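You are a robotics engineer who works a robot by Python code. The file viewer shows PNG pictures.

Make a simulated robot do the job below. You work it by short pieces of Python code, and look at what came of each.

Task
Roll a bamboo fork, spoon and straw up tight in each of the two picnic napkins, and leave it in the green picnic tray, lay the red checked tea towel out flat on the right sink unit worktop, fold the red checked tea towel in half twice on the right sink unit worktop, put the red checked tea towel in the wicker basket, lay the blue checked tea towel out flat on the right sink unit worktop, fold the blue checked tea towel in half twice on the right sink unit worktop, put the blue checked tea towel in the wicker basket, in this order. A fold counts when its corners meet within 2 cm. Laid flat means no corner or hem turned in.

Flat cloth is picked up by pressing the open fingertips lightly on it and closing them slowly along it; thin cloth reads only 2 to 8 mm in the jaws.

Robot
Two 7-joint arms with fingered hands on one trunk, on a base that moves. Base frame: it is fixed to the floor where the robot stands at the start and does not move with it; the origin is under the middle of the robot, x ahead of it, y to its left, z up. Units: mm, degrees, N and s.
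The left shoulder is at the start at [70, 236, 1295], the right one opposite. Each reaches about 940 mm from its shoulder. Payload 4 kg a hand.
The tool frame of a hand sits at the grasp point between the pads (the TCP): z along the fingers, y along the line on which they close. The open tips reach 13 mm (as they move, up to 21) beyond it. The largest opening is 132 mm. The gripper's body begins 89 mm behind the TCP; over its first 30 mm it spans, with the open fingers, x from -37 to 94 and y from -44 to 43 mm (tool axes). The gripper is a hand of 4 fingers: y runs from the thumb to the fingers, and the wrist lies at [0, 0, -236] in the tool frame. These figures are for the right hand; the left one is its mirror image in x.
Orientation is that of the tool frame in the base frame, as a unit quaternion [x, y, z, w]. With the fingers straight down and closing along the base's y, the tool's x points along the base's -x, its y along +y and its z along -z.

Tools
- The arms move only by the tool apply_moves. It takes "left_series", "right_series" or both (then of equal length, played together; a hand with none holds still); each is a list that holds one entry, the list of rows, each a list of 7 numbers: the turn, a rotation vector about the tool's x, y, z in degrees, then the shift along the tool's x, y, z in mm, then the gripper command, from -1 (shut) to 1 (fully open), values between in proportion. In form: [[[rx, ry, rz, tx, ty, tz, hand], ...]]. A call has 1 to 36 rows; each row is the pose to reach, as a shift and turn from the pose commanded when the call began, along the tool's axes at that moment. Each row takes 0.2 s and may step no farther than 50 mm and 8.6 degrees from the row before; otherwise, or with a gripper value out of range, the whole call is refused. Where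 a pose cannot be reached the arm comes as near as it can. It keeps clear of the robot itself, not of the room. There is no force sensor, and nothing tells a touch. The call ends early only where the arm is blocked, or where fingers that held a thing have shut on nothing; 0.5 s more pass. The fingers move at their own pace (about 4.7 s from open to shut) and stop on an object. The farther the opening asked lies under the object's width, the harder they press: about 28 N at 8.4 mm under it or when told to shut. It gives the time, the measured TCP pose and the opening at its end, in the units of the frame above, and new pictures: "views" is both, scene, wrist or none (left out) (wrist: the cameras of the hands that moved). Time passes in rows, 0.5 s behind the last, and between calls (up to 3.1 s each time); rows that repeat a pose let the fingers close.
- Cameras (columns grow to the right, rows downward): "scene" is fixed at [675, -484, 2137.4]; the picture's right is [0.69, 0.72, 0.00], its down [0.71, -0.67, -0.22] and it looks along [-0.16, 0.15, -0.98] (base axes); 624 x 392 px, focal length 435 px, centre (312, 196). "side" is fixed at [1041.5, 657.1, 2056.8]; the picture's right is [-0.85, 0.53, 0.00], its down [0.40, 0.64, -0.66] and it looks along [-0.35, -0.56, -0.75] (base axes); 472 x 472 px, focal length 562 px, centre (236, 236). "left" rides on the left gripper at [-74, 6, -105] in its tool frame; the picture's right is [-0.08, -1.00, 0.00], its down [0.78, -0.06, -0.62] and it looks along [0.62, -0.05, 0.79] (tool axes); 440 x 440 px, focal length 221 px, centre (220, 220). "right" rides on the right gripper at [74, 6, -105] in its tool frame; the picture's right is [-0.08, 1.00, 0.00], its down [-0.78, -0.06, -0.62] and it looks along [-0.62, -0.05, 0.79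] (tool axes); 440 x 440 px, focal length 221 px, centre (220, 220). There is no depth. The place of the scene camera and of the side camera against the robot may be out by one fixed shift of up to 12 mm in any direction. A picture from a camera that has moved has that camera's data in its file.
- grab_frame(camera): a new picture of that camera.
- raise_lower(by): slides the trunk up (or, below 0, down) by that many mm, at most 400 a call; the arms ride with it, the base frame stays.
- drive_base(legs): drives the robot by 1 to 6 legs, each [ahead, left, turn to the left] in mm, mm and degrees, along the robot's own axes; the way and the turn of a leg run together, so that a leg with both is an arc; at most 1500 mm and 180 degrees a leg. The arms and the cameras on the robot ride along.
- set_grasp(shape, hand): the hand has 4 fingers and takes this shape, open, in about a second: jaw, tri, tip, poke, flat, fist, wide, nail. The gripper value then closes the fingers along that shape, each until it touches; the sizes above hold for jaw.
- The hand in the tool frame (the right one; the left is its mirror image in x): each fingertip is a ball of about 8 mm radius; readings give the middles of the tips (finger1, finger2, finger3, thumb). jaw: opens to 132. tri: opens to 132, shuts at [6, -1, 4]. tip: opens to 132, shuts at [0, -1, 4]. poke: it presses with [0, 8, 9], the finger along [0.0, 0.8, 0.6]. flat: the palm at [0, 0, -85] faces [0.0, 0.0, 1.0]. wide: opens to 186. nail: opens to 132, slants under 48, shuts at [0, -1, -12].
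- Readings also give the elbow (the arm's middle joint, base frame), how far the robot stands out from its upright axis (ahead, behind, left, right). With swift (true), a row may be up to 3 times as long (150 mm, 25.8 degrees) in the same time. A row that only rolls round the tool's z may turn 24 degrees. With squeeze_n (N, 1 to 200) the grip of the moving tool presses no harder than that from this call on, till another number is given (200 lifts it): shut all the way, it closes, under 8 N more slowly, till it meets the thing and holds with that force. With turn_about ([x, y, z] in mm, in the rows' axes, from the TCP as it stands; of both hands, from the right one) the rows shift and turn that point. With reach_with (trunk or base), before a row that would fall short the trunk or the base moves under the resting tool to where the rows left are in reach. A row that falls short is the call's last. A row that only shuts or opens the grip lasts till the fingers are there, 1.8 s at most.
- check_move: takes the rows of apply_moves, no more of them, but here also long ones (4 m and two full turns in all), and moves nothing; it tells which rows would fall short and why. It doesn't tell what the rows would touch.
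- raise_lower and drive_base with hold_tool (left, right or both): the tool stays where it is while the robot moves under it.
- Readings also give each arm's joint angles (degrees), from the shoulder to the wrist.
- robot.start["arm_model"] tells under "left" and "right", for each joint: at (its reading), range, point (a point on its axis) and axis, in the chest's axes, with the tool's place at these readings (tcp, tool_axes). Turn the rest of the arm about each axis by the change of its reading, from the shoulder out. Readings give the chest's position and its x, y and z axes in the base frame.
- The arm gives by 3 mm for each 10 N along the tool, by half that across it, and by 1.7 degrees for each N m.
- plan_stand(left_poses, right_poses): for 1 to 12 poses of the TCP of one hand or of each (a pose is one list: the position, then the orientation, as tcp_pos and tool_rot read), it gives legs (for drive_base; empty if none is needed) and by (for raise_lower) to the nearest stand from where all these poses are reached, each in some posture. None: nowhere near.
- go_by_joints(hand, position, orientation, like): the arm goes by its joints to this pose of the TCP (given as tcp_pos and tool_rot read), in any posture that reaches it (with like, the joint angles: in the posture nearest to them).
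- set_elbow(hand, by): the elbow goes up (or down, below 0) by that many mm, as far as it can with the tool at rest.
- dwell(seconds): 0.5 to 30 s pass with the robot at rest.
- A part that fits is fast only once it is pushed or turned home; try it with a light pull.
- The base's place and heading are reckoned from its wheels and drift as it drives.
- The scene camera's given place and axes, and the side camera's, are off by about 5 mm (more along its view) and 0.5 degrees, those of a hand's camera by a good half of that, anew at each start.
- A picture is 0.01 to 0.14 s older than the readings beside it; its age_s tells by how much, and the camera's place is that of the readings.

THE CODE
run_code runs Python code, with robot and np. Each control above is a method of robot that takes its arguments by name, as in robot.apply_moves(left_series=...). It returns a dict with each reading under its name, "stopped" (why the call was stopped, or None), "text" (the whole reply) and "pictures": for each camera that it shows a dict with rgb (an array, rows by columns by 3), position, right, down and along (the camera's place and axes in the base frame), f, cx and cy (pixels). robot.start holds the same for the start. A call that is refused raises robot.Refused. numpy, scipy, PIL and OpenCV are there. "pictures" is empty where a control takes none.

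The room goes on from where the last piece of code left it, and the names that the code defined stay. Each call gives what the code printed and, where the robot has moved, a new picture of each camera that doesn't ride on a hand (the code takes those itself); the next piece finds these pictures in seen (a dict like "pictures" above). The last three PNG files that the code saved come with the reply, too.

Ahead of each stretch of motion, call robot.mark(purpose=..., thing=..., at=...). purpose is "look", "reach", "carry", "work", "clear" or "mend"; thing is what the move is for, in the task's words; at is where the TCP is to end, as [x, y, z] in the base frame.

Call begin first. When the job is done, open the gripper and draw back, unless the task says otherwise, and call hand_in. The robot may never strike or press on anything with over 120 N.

Request:
begin()

```text
The code runs in /workdir/runs/start0.
time: 0.0
left_tcp_pos: [485.0, -2.7, 1192.0]
left_tool_rot: [-0.001, 1.0, 0.004, -0.002]
left_finger_gap: 131.8
left_shape: jaw
left_fingertips: [[-22.7, 73.9, 4.6], [0.6, 74.5, 4.8], [23.1, 74.0, 4.5], [-0.2, -75.8, 3.9]]
left_joint angles: [134.8, 7.4, -111.9, 94.8, -71.5, 43.0, -94.3]
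left_elbow: [324.9, 252.0, 1532.0]
right_tcp_pos: [348.6, -493.4, 1255.8]
right_tool_rot: [-0.003, 1.0, 0.0, 0.0]
right_finger_gap: 132.0
right_shape: jaw
right_fingertips: [[22.3, 74.1, 4.8], [0.1, 74.4, 4.8], [-22.3, 73.8, 4.8], [-0.5, -75.1, 4.2]]
right_joint angles: [12.0, 136.0, -1.9, 110.4, -83.8, 46.2, 16.9]
right_elbow: [49.0, -476.9, 1545.9]
trunk travel left (down, up): [-774.0, 166.0]
robot x, y, heading: [-0.4, -1.2, -0.2]
stands out: [590.0, 290.0, 320.0, 580.0]
chest position: [3.4, -2.1, 1295.1]
chest axes: [[1.0, 0.0, -0.0026], [0.0, 1.0, 0.0016], [0.0026, -0.0016, 1.0]]
at 0 s; pictures: scene, side
```

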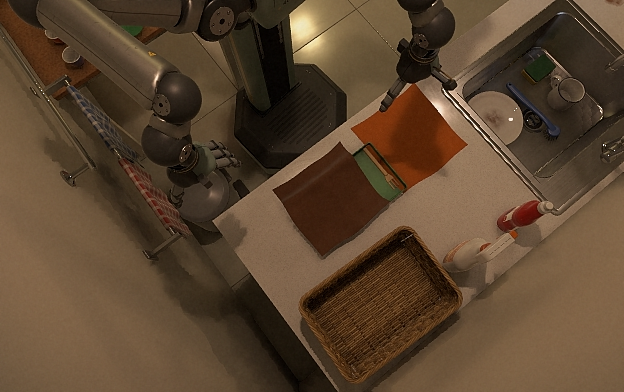

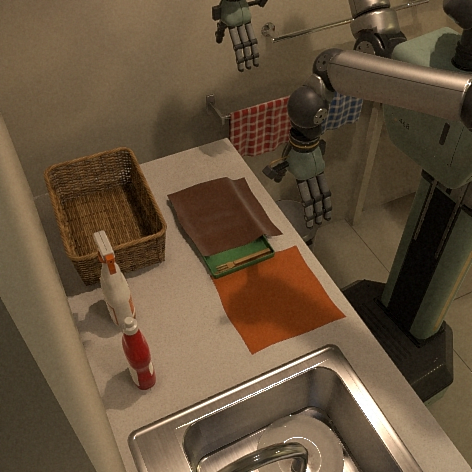

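```python
import numpy as np, cv2
from PIL import Image
print(robot.start.keys())
P=robot.start['pictures']
for k,v in P.items():
    print(k,{a:(b if a!='rgb' else b.shape) for a,b in v.items()})
def save(img,name,s=1,crop=None,gain=1.0):
    a=img
    if crop: a=a[crop[1]:crop[3],crop[0]:crop[2]]
    a=np.clip(255*(a/255.0*gain)**0.8,0,255).astype(np.uint8)
    a=cv2.resize(a,None,fx=s,fy=s,interpolation=cv2.INTER_CUBIC)
    Image.fromarray(a).save(name)
save(P['scene']['rgb'],'scene.png',2.5,gain=1.3)
save(P['side']['rgb'],'side.png',2.5,gain=1.2)
L=robot.grab_frame(camera='left'); R=robot.grab_frame(camera='right')
print(L.keys()); print(L['text'])
l=L['pictures']['left']; r=R['pictures']['right']
save(np.hstack([l['rgb'],r['rgb']]),'hands.png',2)
print(robot.start['arm_model'])
```

```text
dict_keys(['stopped', 'text', 'time', 'left_tcp_pos', 'left_tool_rot', 'left_finger_gap', 'left_shape', 'left_fingertips', 'left_joint angles', 'left_elbow', 'right_tcp_pos', 'right_tool_rot', 'right_finger_gap', 'right_shape', 'right_fingertips', 'right_joint angles', 'right_elbow', 'trunk travel left (down, up)', 'robot x, y, heading', 'stands out', 'chest position', 'chest axes', 'pictures', 'arm_model'])
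scene {'position': array([ 675. , -484. , 2137.4]), 'right': array([0.6896, 0.7242, 0.    ]), 'down': array([ 0.7069, -0.6732, -0.2169]), 'along': array([-0.1571,  0.1496, -0.9762]), 'f': 435.3, 'cx': 312.0, 'cy': 196.0, 'age_s': 0.044, 'rgb': (392, 624, 3)}
right {'position': array([ 275. , -487.8, 1361.3]), 'right': array([7.300e-02, 9.973e-01, 8.000e-04]), 'down': array([ 0.7846, -0.0579,  0.6174]), 'along': array([ 0.6157, -0.0443, -0.7867]), 'f': 221.3, 'cx': 220.0, 'cy': 220.0, 'age_s': 0.048, 'rgb': (440, 440, 3)}
left {'position': array([ 559.9,    2.5, 1295.7]), 'right': array([ 0.0784, -0.9969, -0.0089]), 'down': array([-0.7823, -0.0671,  0.6192]), 'along': array([-0.6178, -0.0416, -0.7852]), 'f': 221.3, 'cx': 220.0, 'cy': 220.0, 'age_s': 0.024, 'rgb': (440, 440, 3)}
side {'position': array([1041.5,  657.1, 2056.8]), 'right': array([-0.851 ,  0.5251,  0.    ]), 'down': array([ 0.3957,  0.6414, -0.6573]), 'along': array([-0.3451, -0.5594, -0.7536]), 'f': 561.6, 'cx': 236.0, 'cy': 236.0, 'age_s': 0.03, 'rgb': (472, 472, 3)}
dict_keys(['stopped', 'text', 'taken', 'pictures'])
taken
{'left': {'at': [134.83, 7.45, -111.93, 94.78, -71.5, 43.04, -94.32], 'range': [[-66.0, 170.0], [-23.0, 147.0], [-147.0, 147.0], [2.0, 144.0], [-84.0, 84.0], [-115.0, 115.0], [-172.0, 172.0]], 'point': [[66.7, 164.4, 0.2], [66.7, 237.6, 0.1], [139.8, 251.3, 73.1], [321.3, 254.2, 237.8], [425.2, -4.1, 193.3], [478.7, 0.3, 136.1], [478.7, 0.5, 81.1]], 'axis': [[0.0, -1.0, 0.0016], [-0.7068, 0.0012, 0.7074], [-0.7015, -0.1308, -0.7006], [0.6214, 0.3691, -0.6911], [-0.7281, -0.0537, -0.6834], [-0.0772, 0.997, 0.0039], [-0.0009, -0.004, 1.0]], 'slides': [False, False, False, False, False, False, False], 'tcp': [478.9, 1.2, -100.3], 'tool_axes': [[-1.0, -0.0018, -0.0009], [-0.0018, 1.0, 0.004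], [0.0009, 0.004, -1.0]]}, 'right': {'at': [12.02, 136.02, -1.95, 110.43, -83.79, 46.24, 16.9], 'range': [[-66.0, 170.0], [-23.0, 147.0], [-147.0, 147.0], [2.0, 144.0], [-84.0, 84.0], [-115.0, 115.0], [-172.0, 172.0]], 'point': [[66.7, -160.1, 0.7], [66.7, -233.4, 0.8], [50.9, -305.6, 74.3], [44.8, -474.9, 251.5], [323.7, -434.2, 254.6], [340.8, -488.5, 200.6], [341.1, -488.7, 145.6]], 'axis': [[0.0, -1.0, 0.0016], [-0.9775, -0.0003, -0.2108], [-0.1517, -0.6932, 0.7046], [-0.1131, 0.7203, 0.6843], [0.2005, -0.658, 0.7258], [0.9552, 0.2959, 0.0043], [0.0056, -0.0036, -1.0]], 'slides': [False, False, False, False, False, False, False], 'tcp': [342.1, -489.3, -35.7], 'tool_axes': [[-1.0, -0.0055, -0.0056], [-0.0055, 1.0, -0.0036], [0.0056, -0.0036, -1.0]]}}
at 0 s; pictures: scene.png, side.png, hands.png
```

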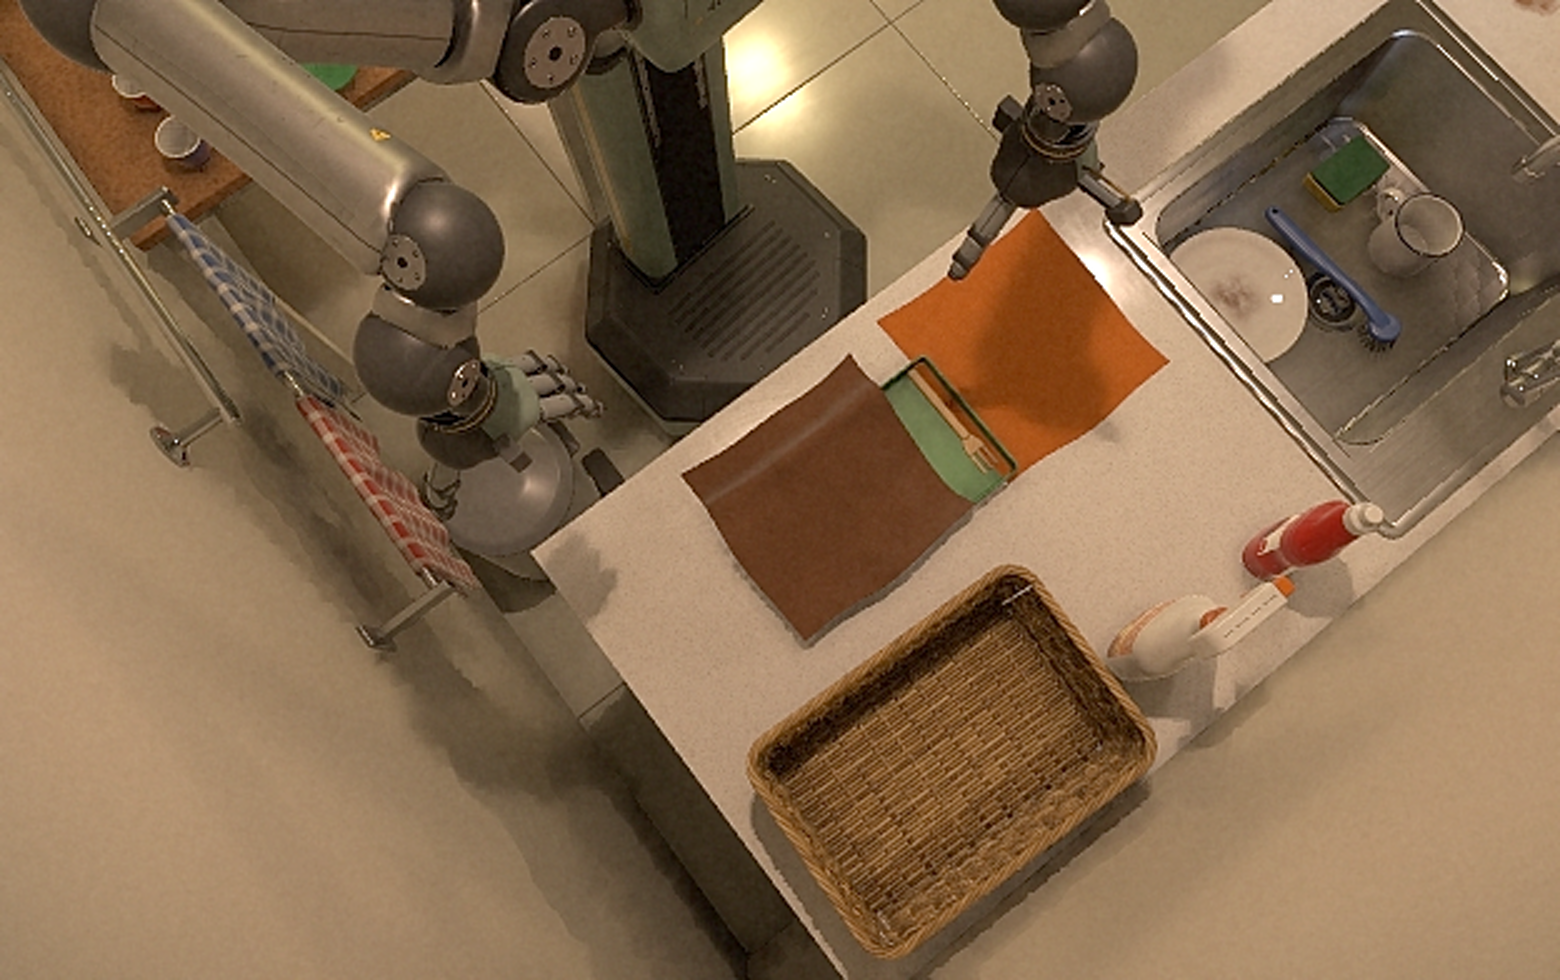

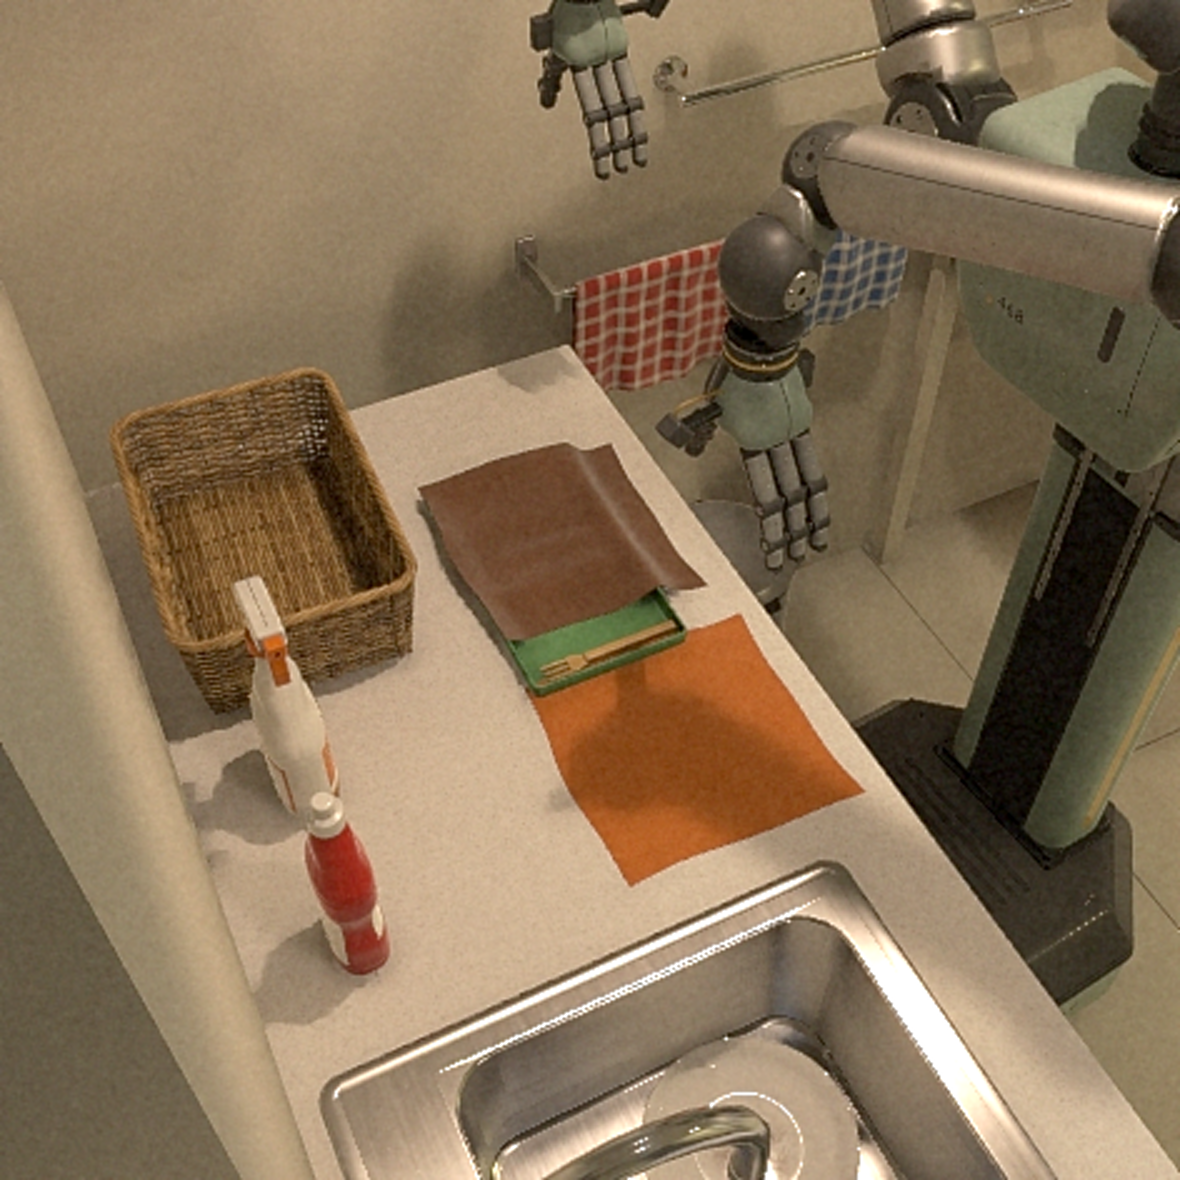

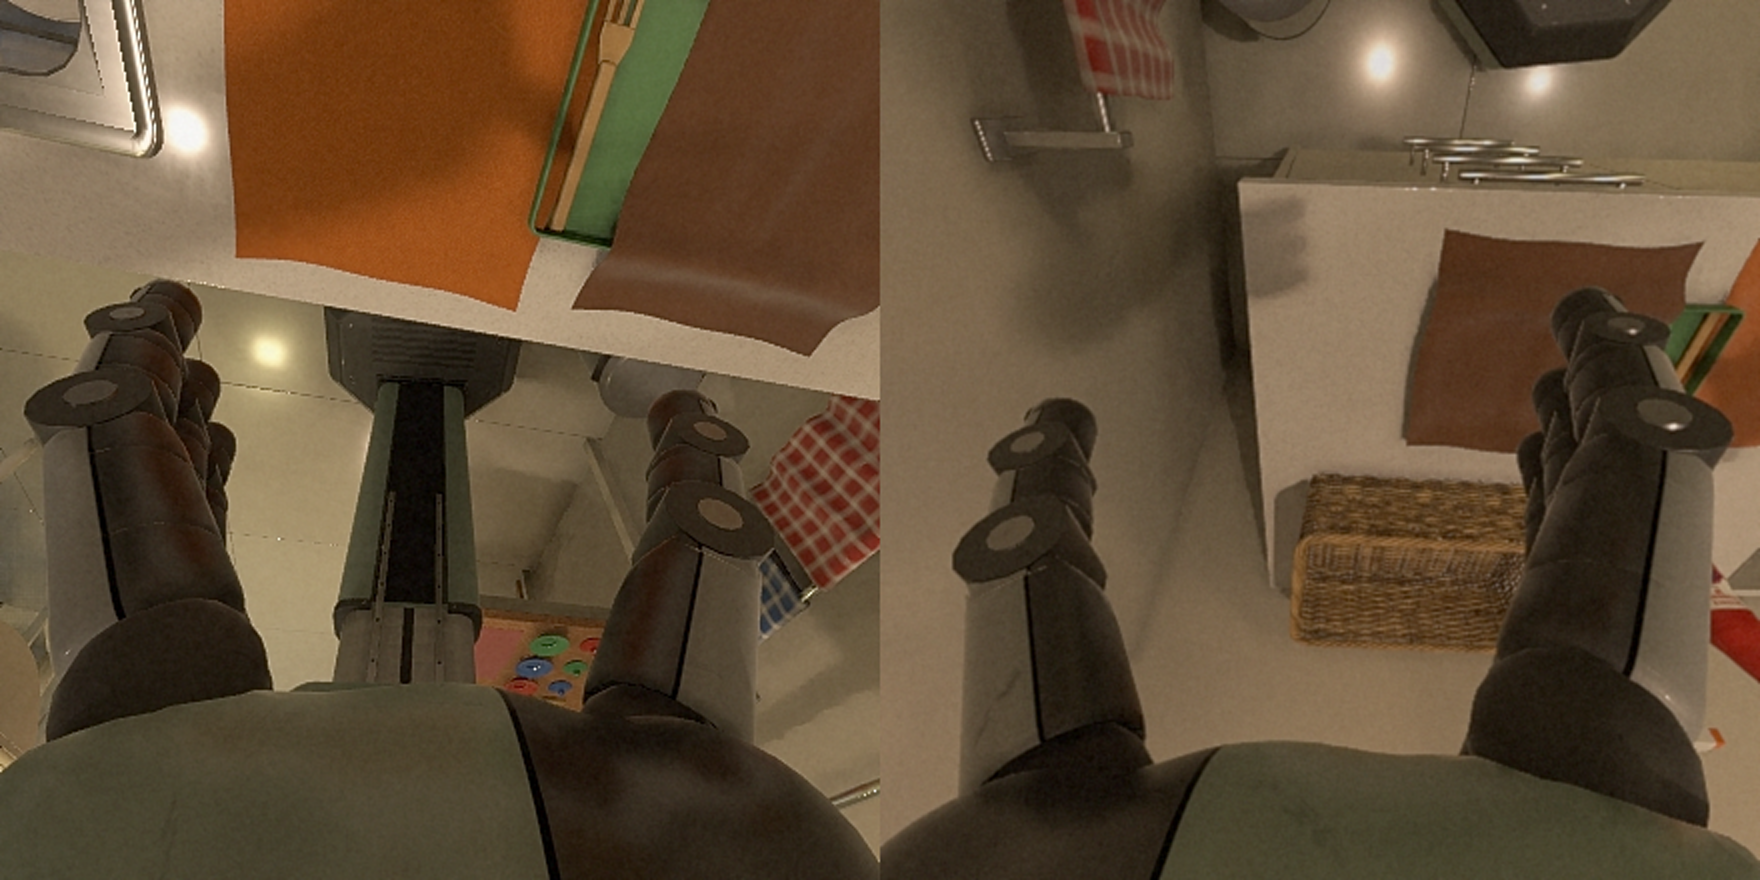

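```python
from scipy.spatial.transform import Rotation as Rot
def ray(c,u,v):
    d=np.array(c['along'])+np.array(c['right'])*(u-c['cx'])/c['f']+np.array(c['down'])*(v-c['cy'])/c['f']
    return np.array(c['position'],float),d/np.linalg.norm(d)
def hit(c,u,v,z):
    o,d=ray(c,u,v); return o+d*(z-o[2])/d[2]
def proj(c,p):
    q=np.array(p,float)-c['position']; w=q@c['along']
    return np.array([c['cx']+c['f']*(q@c['right'])/w, c['cy']+c['f']*(q@c['down'])/w]).T
def tri(*obs):
    A=np.zeros((3,3));b=np.zeros(3);rs=[]
    for c,u,v in obs:
        o,d=ray(c,u,v);M=np.eye(3)-np.outer(d,d);A+=M;b+=M@o;rs.append((o,M))
    p=np.linalg.solve(A,b)
    return p.round(1),[round(float(np.linalg.norm(M@(p-o))),1) for o,M in rs]
def zoom(c,name,crop,s=6,gain=1.3,grid=10):
    a=c['rgb'][crop[1]:crop[3],crop[0]:crop[2]]
    a=np.clip(255*(a/255.0*gain)**0.8,0,255).astype(np.uint8)
    a=np.ascontiguousarray(cv2.resize(a,None,fx=s,fy=s,interpolation=cv2.INTER_CUBIC))
    if grid:
        for u in range(-(-crop[0]//grid)*grid,crop[2],grid):
            x=int((u-crop[0]+.5)*s); cv2.line(a,(x,0),(x,8),(255,255,0),1)
            if u%(2*grid)==0: cv2.putText(a,str(u),(x-12,22),0,.45,(255,255,0),1)
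        for v in range(-(-crop[1]//grid)*grid,crop[3],grid):
            y=int((v-crop[1]+.5)*s); cv2.line(a,(0,y),(8,y),(255,255,0),1)
            if v%(2*grid)==0: cv2.putText(a,str(v),(10,y+5),0,.45,(255,255,0),1)
    Image.fromarray(a).save(name)
def ortho(c,z,xr,yr,name=None,s=2,gain=1.3,grid=50):
    # picture up = +x, picture left=+y
    xs=np.arange(xr[1],xr[0],-1/s); ys=np.arange(yr[1],yr[0],-1/s)
    X,Y=np.meshgrid(xs,ys,indexing='ij')
    q=np.stack([X,Y,np.full_like(X,z)],-1)-c['position']; w=q@c['along']
    u=(c['cx']+c['f']*(q@c['right'])/w).astype(np.float32); v=(c['cy']+c['f']*(q@c['down'])/w).astype(np.float32)
    u[w<=0]=-10
    a=cv2.remap(c['rgb'],u,v,cv2.INTER_CUBIC)
    a=np.ascontiguousarray(np.clip(255*(a/255.0*gain)**0.8,0,255).astype(np.uint8))
    if grid:
        b=a.copy()
        for x in range(-(-xr[0]//grid)*grid,xr[1],grid):
            r_=int((xr[1]-x)*s); cv2.line(b,(0,r_),(a.shape[1],r_),(0,255,255),1)
        for y in range(-(-yr[0]//grid)*grid,yr[1],grid):
            c_=int((yr[1]-y)*s); cv2.line(b,(c_,0),(c_,a.shape[0]),(0,255,255),1)
        a=cv2.addWeighted(a,.75,b,.25,0)
        for x in range(-(-xr[0]//grid)*grid,xr[1],grid):
            cv2.putText(a,str(x),(2,int((xr[1]-x)*s)-2),0,.45,(255,255,0),1)
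        for y in range(-(-yr[0]//grid)*grid,yr[1],grid):
            cv2.putText(a,str(y),(int((yr[1]-y)*s)+2,14),0,.45,(255,255,0),1)
    if name: Image.fromarray(a).save(name)
    return a
S0,D0=P['scene'],P['side']; L0,R0=l,r
def f25(u,v): return (u+.5)/2.5-.5,(v+.5)/2.5-.5
def f2(u,v): return (u+.5)/2-.5,(v+.5)/2-.5
print('orange near left',tri((S0,*f25(1037,208)),(D0,*f25(864,791)),(L0,*f2(237,257))))
print('orange near right',tri((S0,*f25(878,321)),(D0,*f25(741,614)),(L0,*f2(517,310))))
print('orange far left',tri((S0,*f25(1169,362)),(D0,*f25(631,885))))
print('brown near left',tri((S0,*f25(850,353)),(D0,*f25(706,586)),(L0,*f2(574,308)),(R0,*f2(1704-880,241))))
print('brown near right',tri((S0,*f25(681,475)),(D0,*f25(611,445)),(L0,*f2(809,356)),(R0,*f2(1446-880,229))))
print('brown far right',tri((S0,*f25(807,642)),(D0,*f25(419,489)),(R0,*f2(1406-880,443))))
print('brown far left',tri((S0,*f25(975,503)),(D0,*f25(510,640))))
print('counter corner',tri((S0,*f25(531,551)),(D0,*f25(568,346)),(R0,*f2(1239-880,181))))
print('tray near left',tri((S0,*f25(921,357)),(D0,*f25(686,632)),(L0,*f2(531,232)),(R0,*f2(1741-880,308))))
print('tray far left',tri((S0,*f25(1017,470)),(D0,*f25(537,690))))
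zoom(S0,'a.png',(260,70,480,270),6)
zoom(D0,'b.png',(150,160,360,370),6)
zoom(L0,'c.png',(200,0,440,200),5)
```

```text
orange near left (array([438.3, 166.9, 922.9]), [2.8, 4.4, 5.1])
orange near right (array([410.7, -72.2, 924.1]), [0.9, 5.1, 5.6])
orange far left (array([680.1, 137.3, 927.5]), [1.7, 1.7])
brown near left (array([ 413.6, -126.4,  913.6]), [4.5, 5.8, 5.0, 4.5])
brown near right (array([ 383.1, -370.9,  908.7]), [4.3, 8.5, 7.1, 5.6])
brown far right (array([ 619.5, -402.1,  939.2]), [7.7, 4.6, 5.9])
brown far left (array([ 640.9, -153.3,  947.7]), [2.6, 2.6])
counter corner (array([ 330.5, -555.9,  917.6]), [6.3, 2.9, 6.8])
tray near left (array([477.1, -73.2, 930.5]), [3.1, 6.1, 4.9, 4.5])
tray far left (array([646.8, -89.3, 939.8]), [2.6, 2.6])
at 0 s; pictures: a.png, b.png, c.png
```

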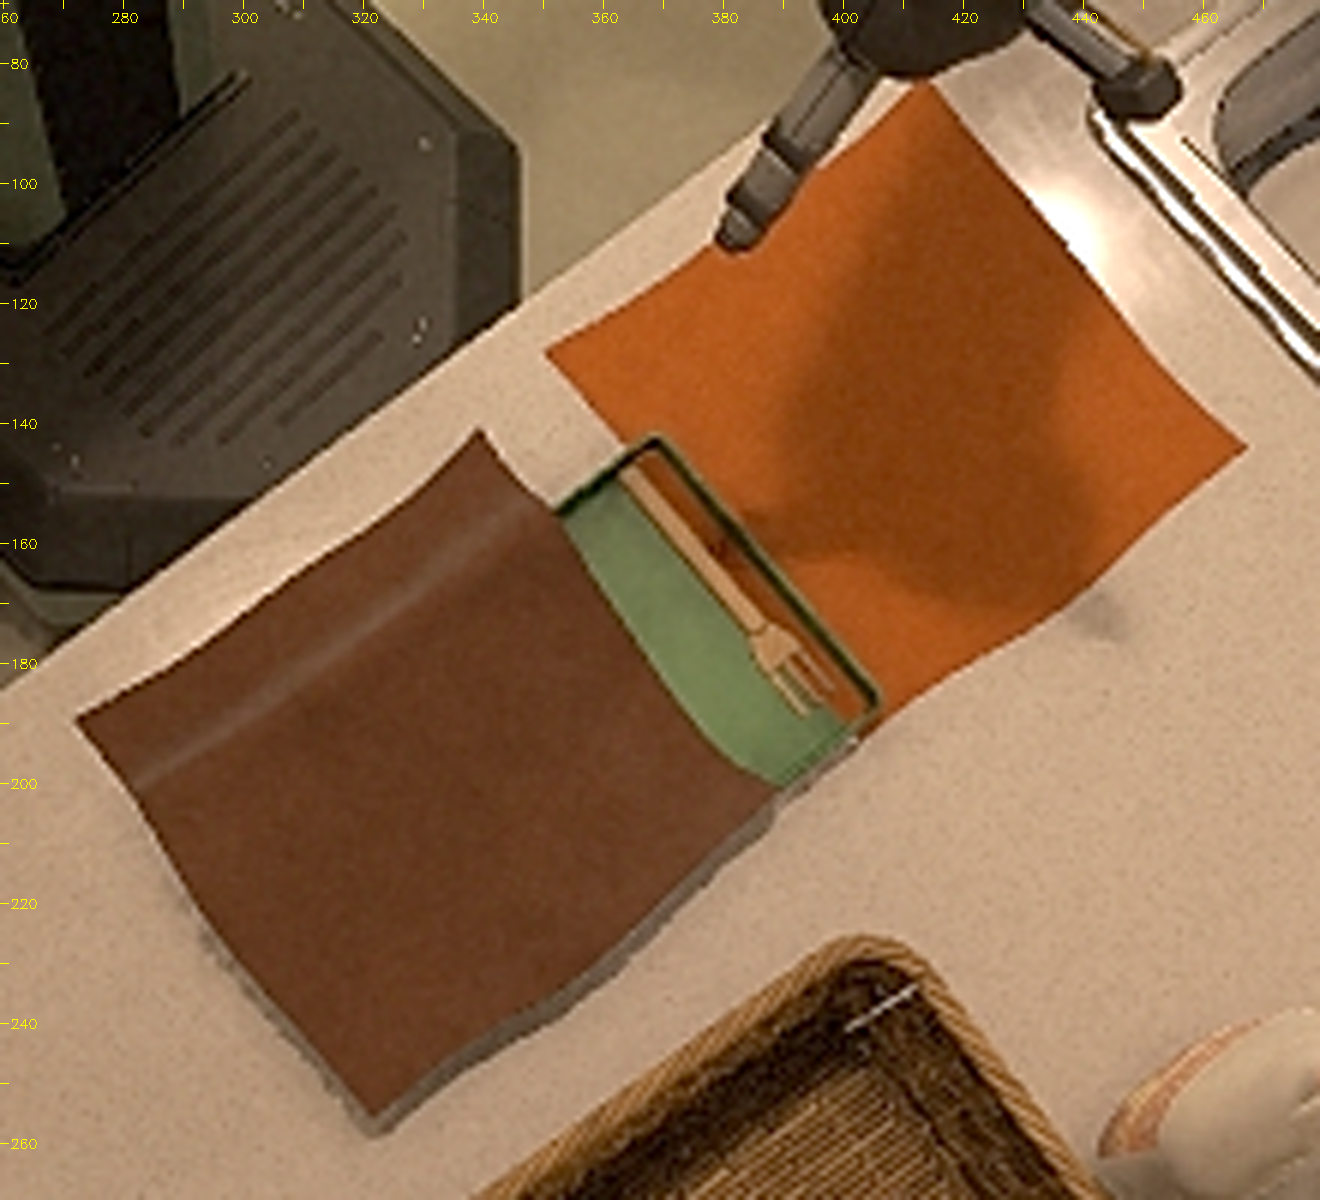

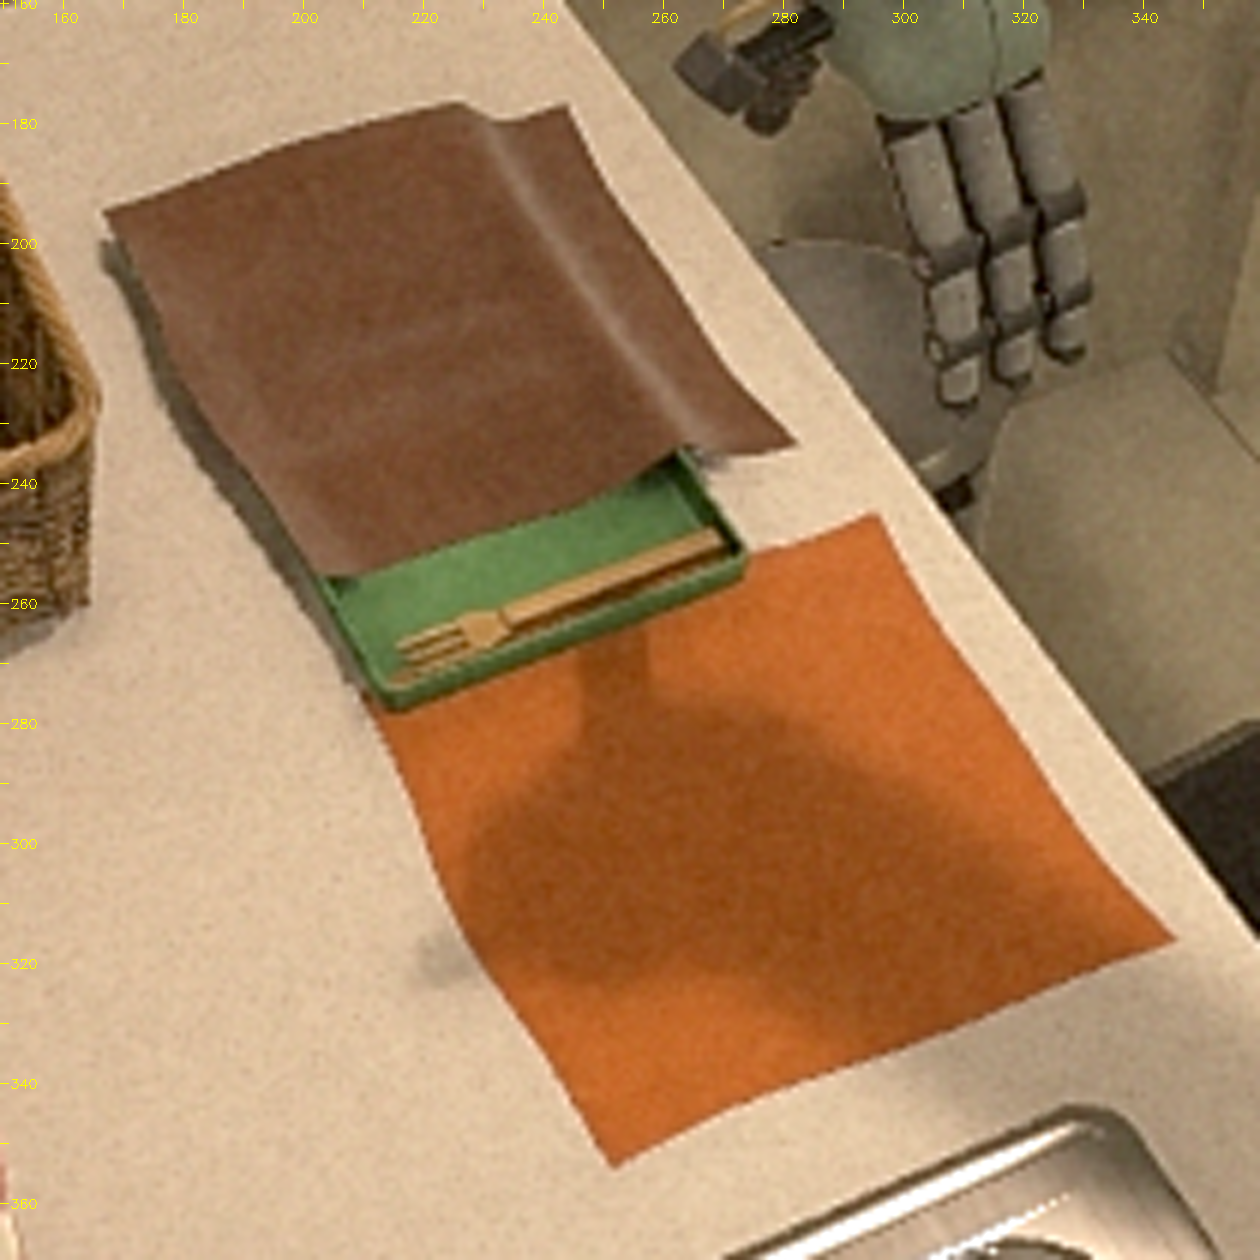

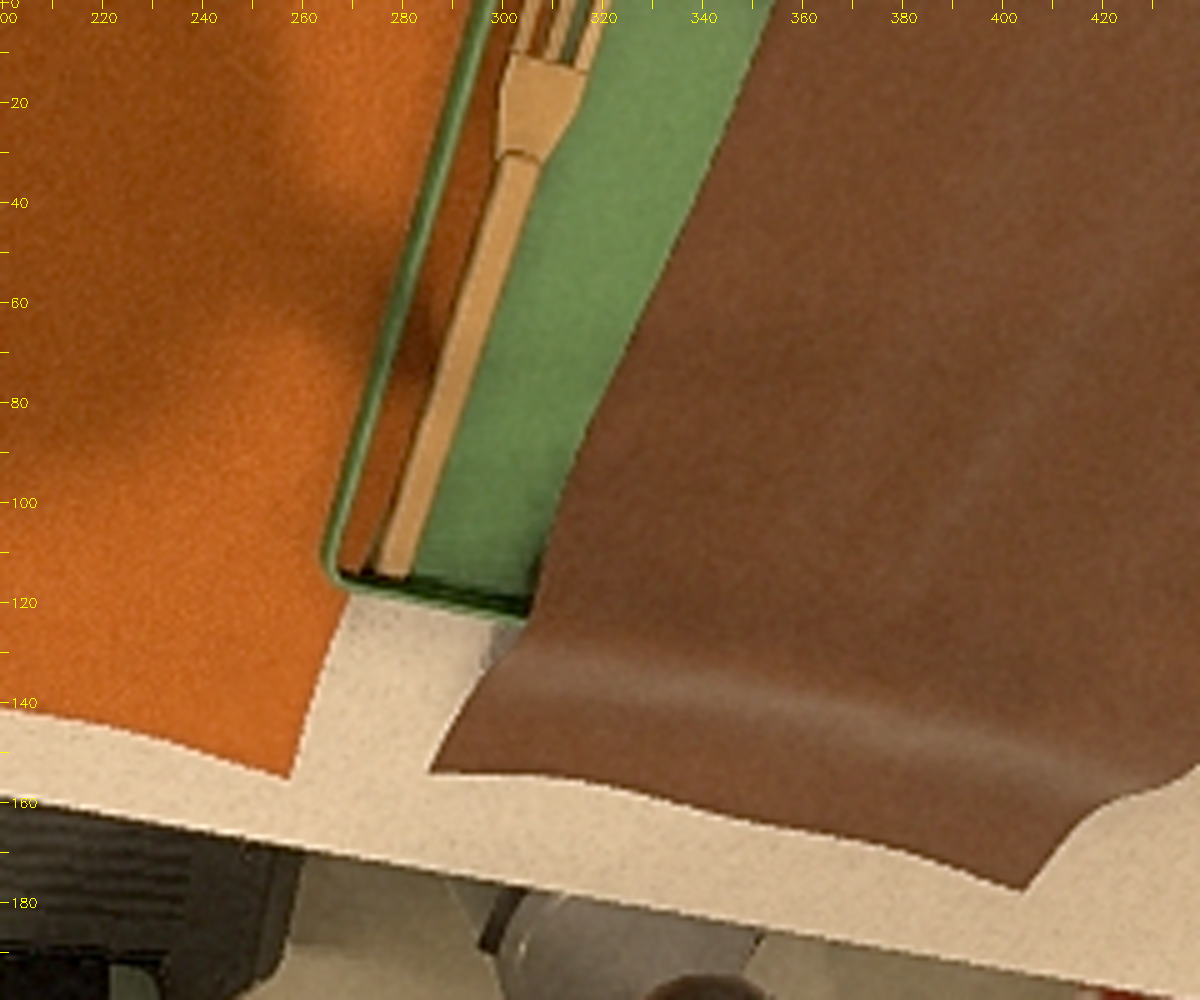

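```python
a=ortho(S0,918,(250,1050),(-700,400),'a.png',s=1.3)
b=ortho(D0,918,(250,1050),(-700,400),'b.png',s=1.3)
x1=cv2.resize(S0['rgb'][40:280,20:220],None,fx=4,fy=4,interpolation=cv2.INTER_CUBIC)
zoom(S0,'t1.png',(20,40,220,280),4,gain=1.6); zoom(D0,'t2.png',(190,10,390,250),4)
Image.fromarray(np.hstack([np.array(Image.open('t1.png')),np.array(Image.open('t2.png'))])).save('c.png')
```

```text
at 0 s; pictures: t1.png, t2.png, c.png
```

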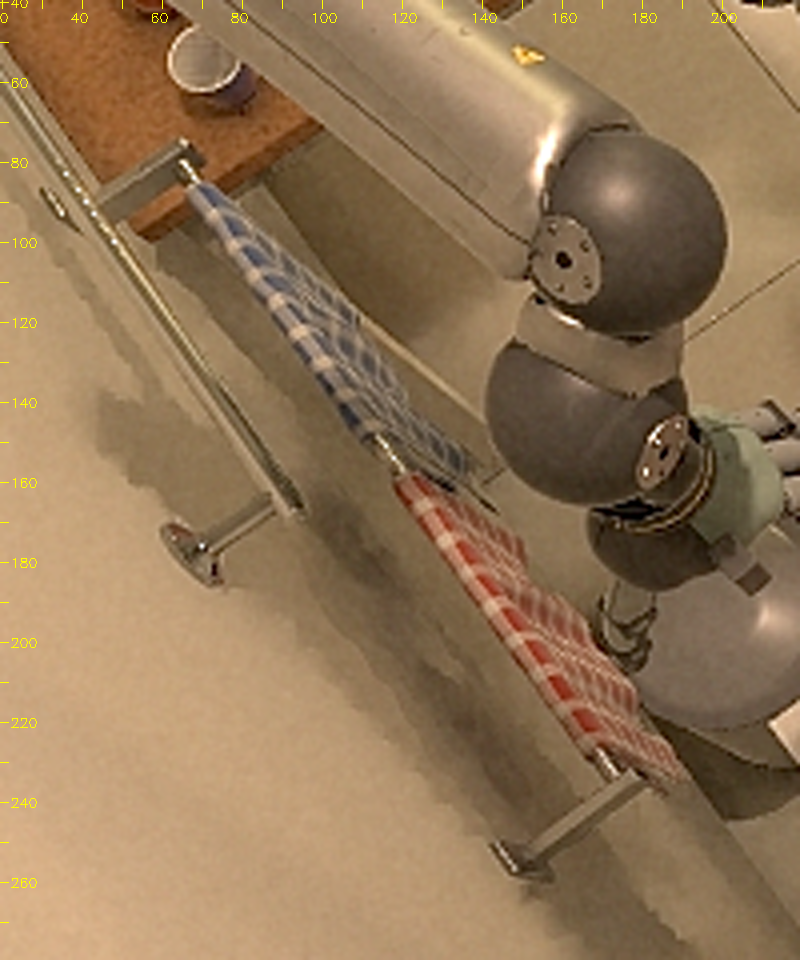

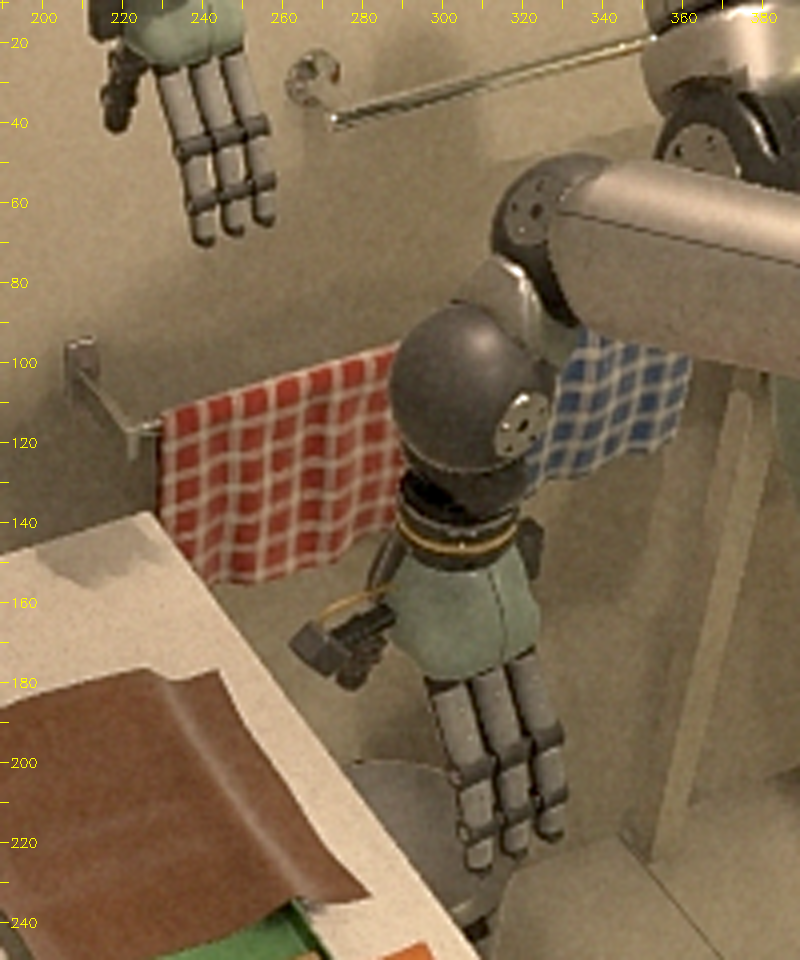

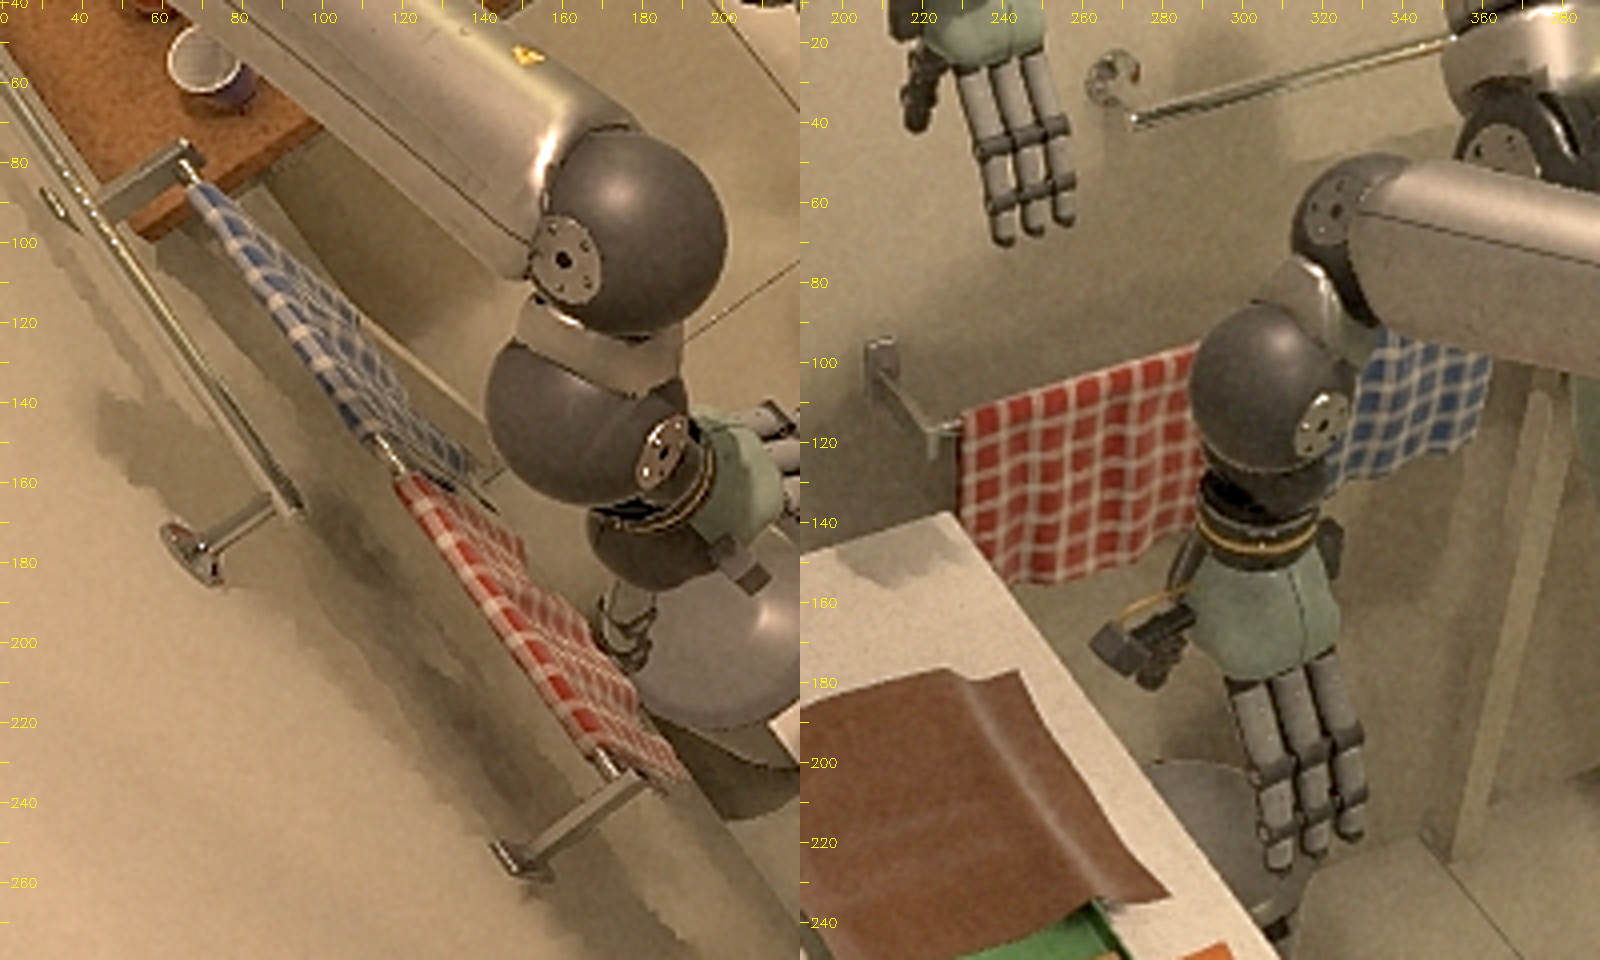

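View /workdir/runs/start0/a.png

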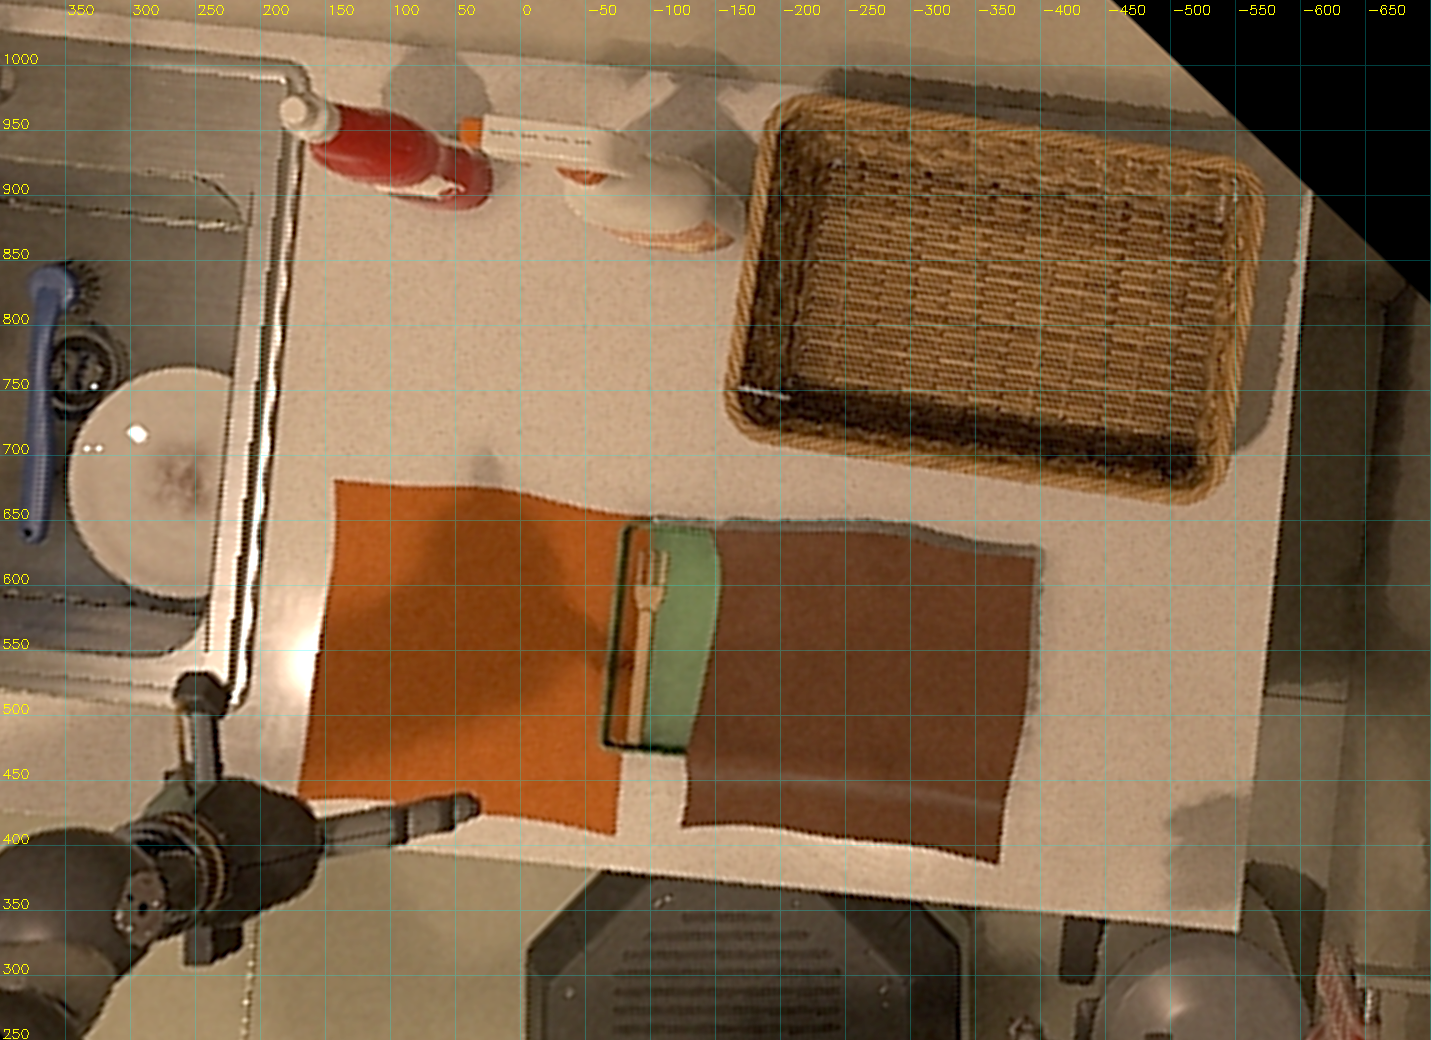

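View /workdir/runs/start0/b.png

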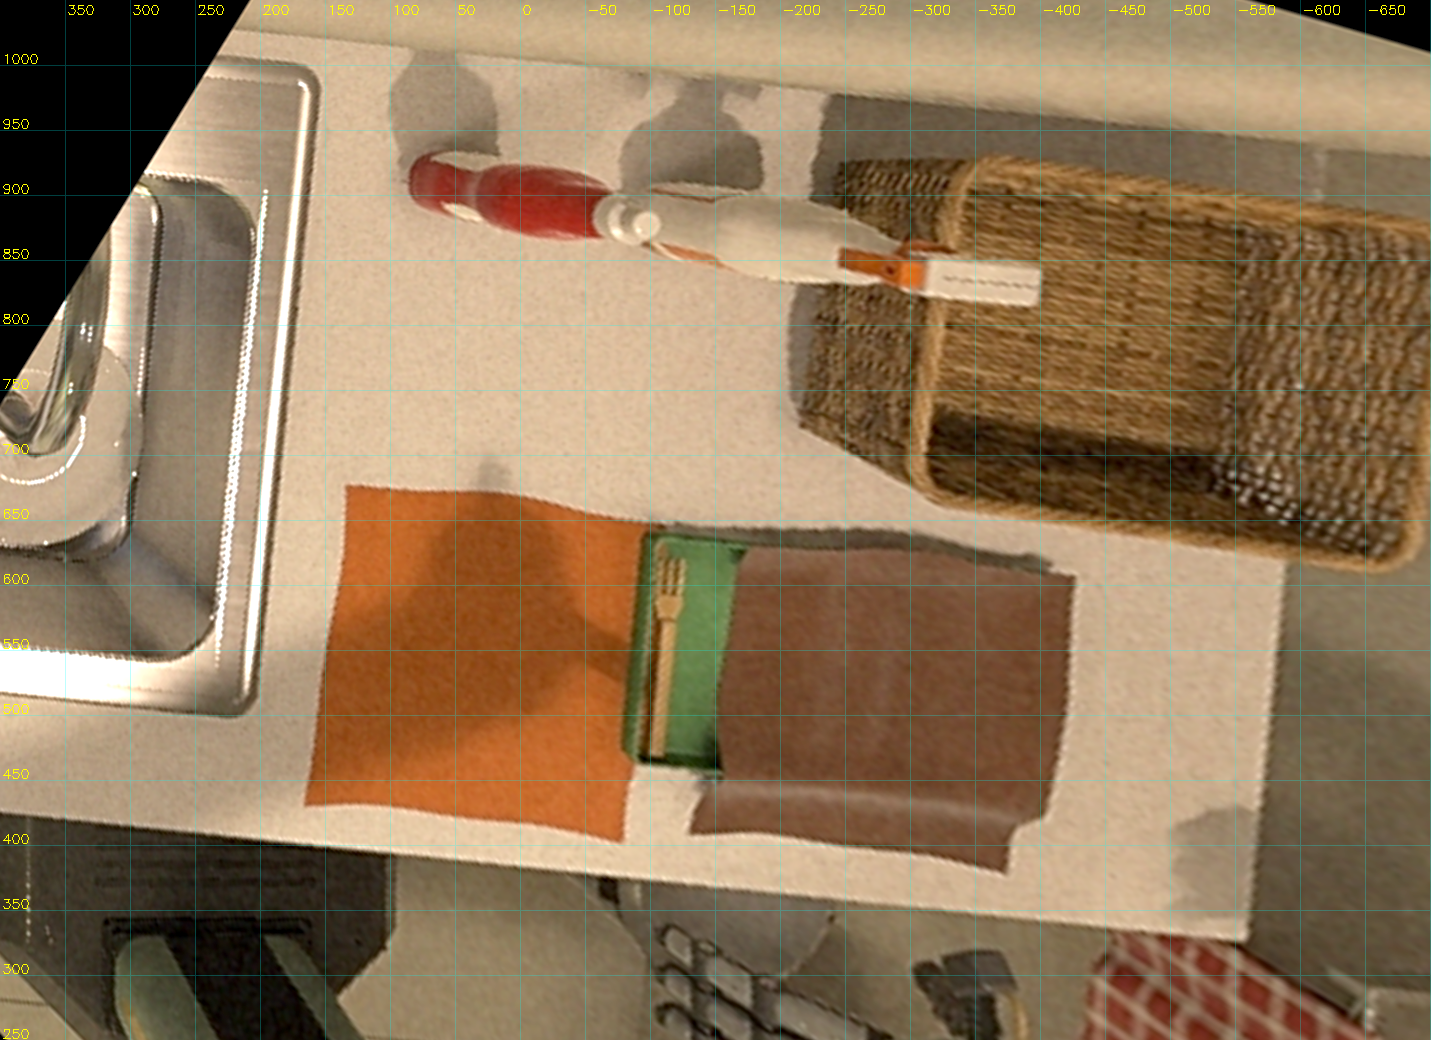

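```python
print('rail end',tri((S0,176,234),(D0,224,117),(R0,*f2(1108-880,135))))
print('red top front end',tri((S0,169,227),(D0,230,113),(R0,*f2(1100-880,92))))
print('wall mount',tri((S0,149,255),(D0,209,99),(R0,*f2(990-880,140))))
print('upper rail end',tri((S0,93,167),(D0,273,39)))
print('red low corner',tri((S0,190,234),(R0,*f2(1174-880,98))))
zr=tri((S0,169,227),(D0,230,113))[0][2]
for n,(u,v) in dict(red_front=(169,227),red_back=(120,160),blue_front=(112,148),blue_back=(69,86),railback=(66,80)).items():
    print(n,hit(S0,u,v,zr).round())
def tips(st,h):
    Rm=Rot.from_quat(st[h+'_tool_rot']).as_matrix()
    return np.array(st[h+'_fingertips'])@Rm.T+np.array(st[h+'_tcp_pos'])
st=robot.start
def mark_pts(c,pts,name,crop,s=8):
    zoom(c,name,crop,s,gain=1.6)
    a=np.array(Image.open(name))
    for p in pts:
        u,v=proj(c,p); rad=8*c['f']/((np.array(p)-c['position'])@c['along'])*s
        cv2.circle(a,(int((u-crop[0]+.5)*s),int((v-crop[1]+.5)*s)),int(rad),(0,255,0),1)
    Image.fromarray(a).save(name); return a
pts=np.vstack([tips(st,'left'),tips(st,'right')])
a1=mark_pts(S0,pts,'a.png',(370,40,470,130)); a2=mark_pts(S0,pts,'a.png',(155,130,255,220))
b1=mark_pts(D0,pts,'a.png',(255,145,355,235)); b2=mark_pts(D0,pts,'a.png',(190,0,290,90))
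Image.fromarray(np.vstack([np.hstack([a1,a2]),np.hstack([b1,b2])])).save('a.png')
c1=mark_pts(L0,tips(st,'left'),'b.png',(0,0,440,440),2);c2=mark_pts(R0,tips(st,'right'),'b.png',(0,0,440,440),2)
Image.fromarray(np.hstack([c1,c2])).save('b.png')
```

```text
rail end (array([ 288.7, -653.3,  922.2]), [7.4, 7.9, 8.7])
red top front end (array([ 262.6, -652.3,  926.9]), [5.5, 4.8, 4.3])
wall mount (array([ 288.2, -742. ,  939.4]), [7.1, 3.0, 7.6])
upper rail end (array([  97.5, -659.7, 1137.4]), [4.0, 4.0])
red low corner (array([ 269.3, -644.4,  746.1]), [4.1, 4.1])
red_front [ 269. -650.  928.]
red_back [  19. -628.  928.]
blue_front [ -26. -622.  928.]
blue_back [-271. -595.  928.]
railback [-293. -590.  928.]
at 0 s; pictures: a.png, b.png
```

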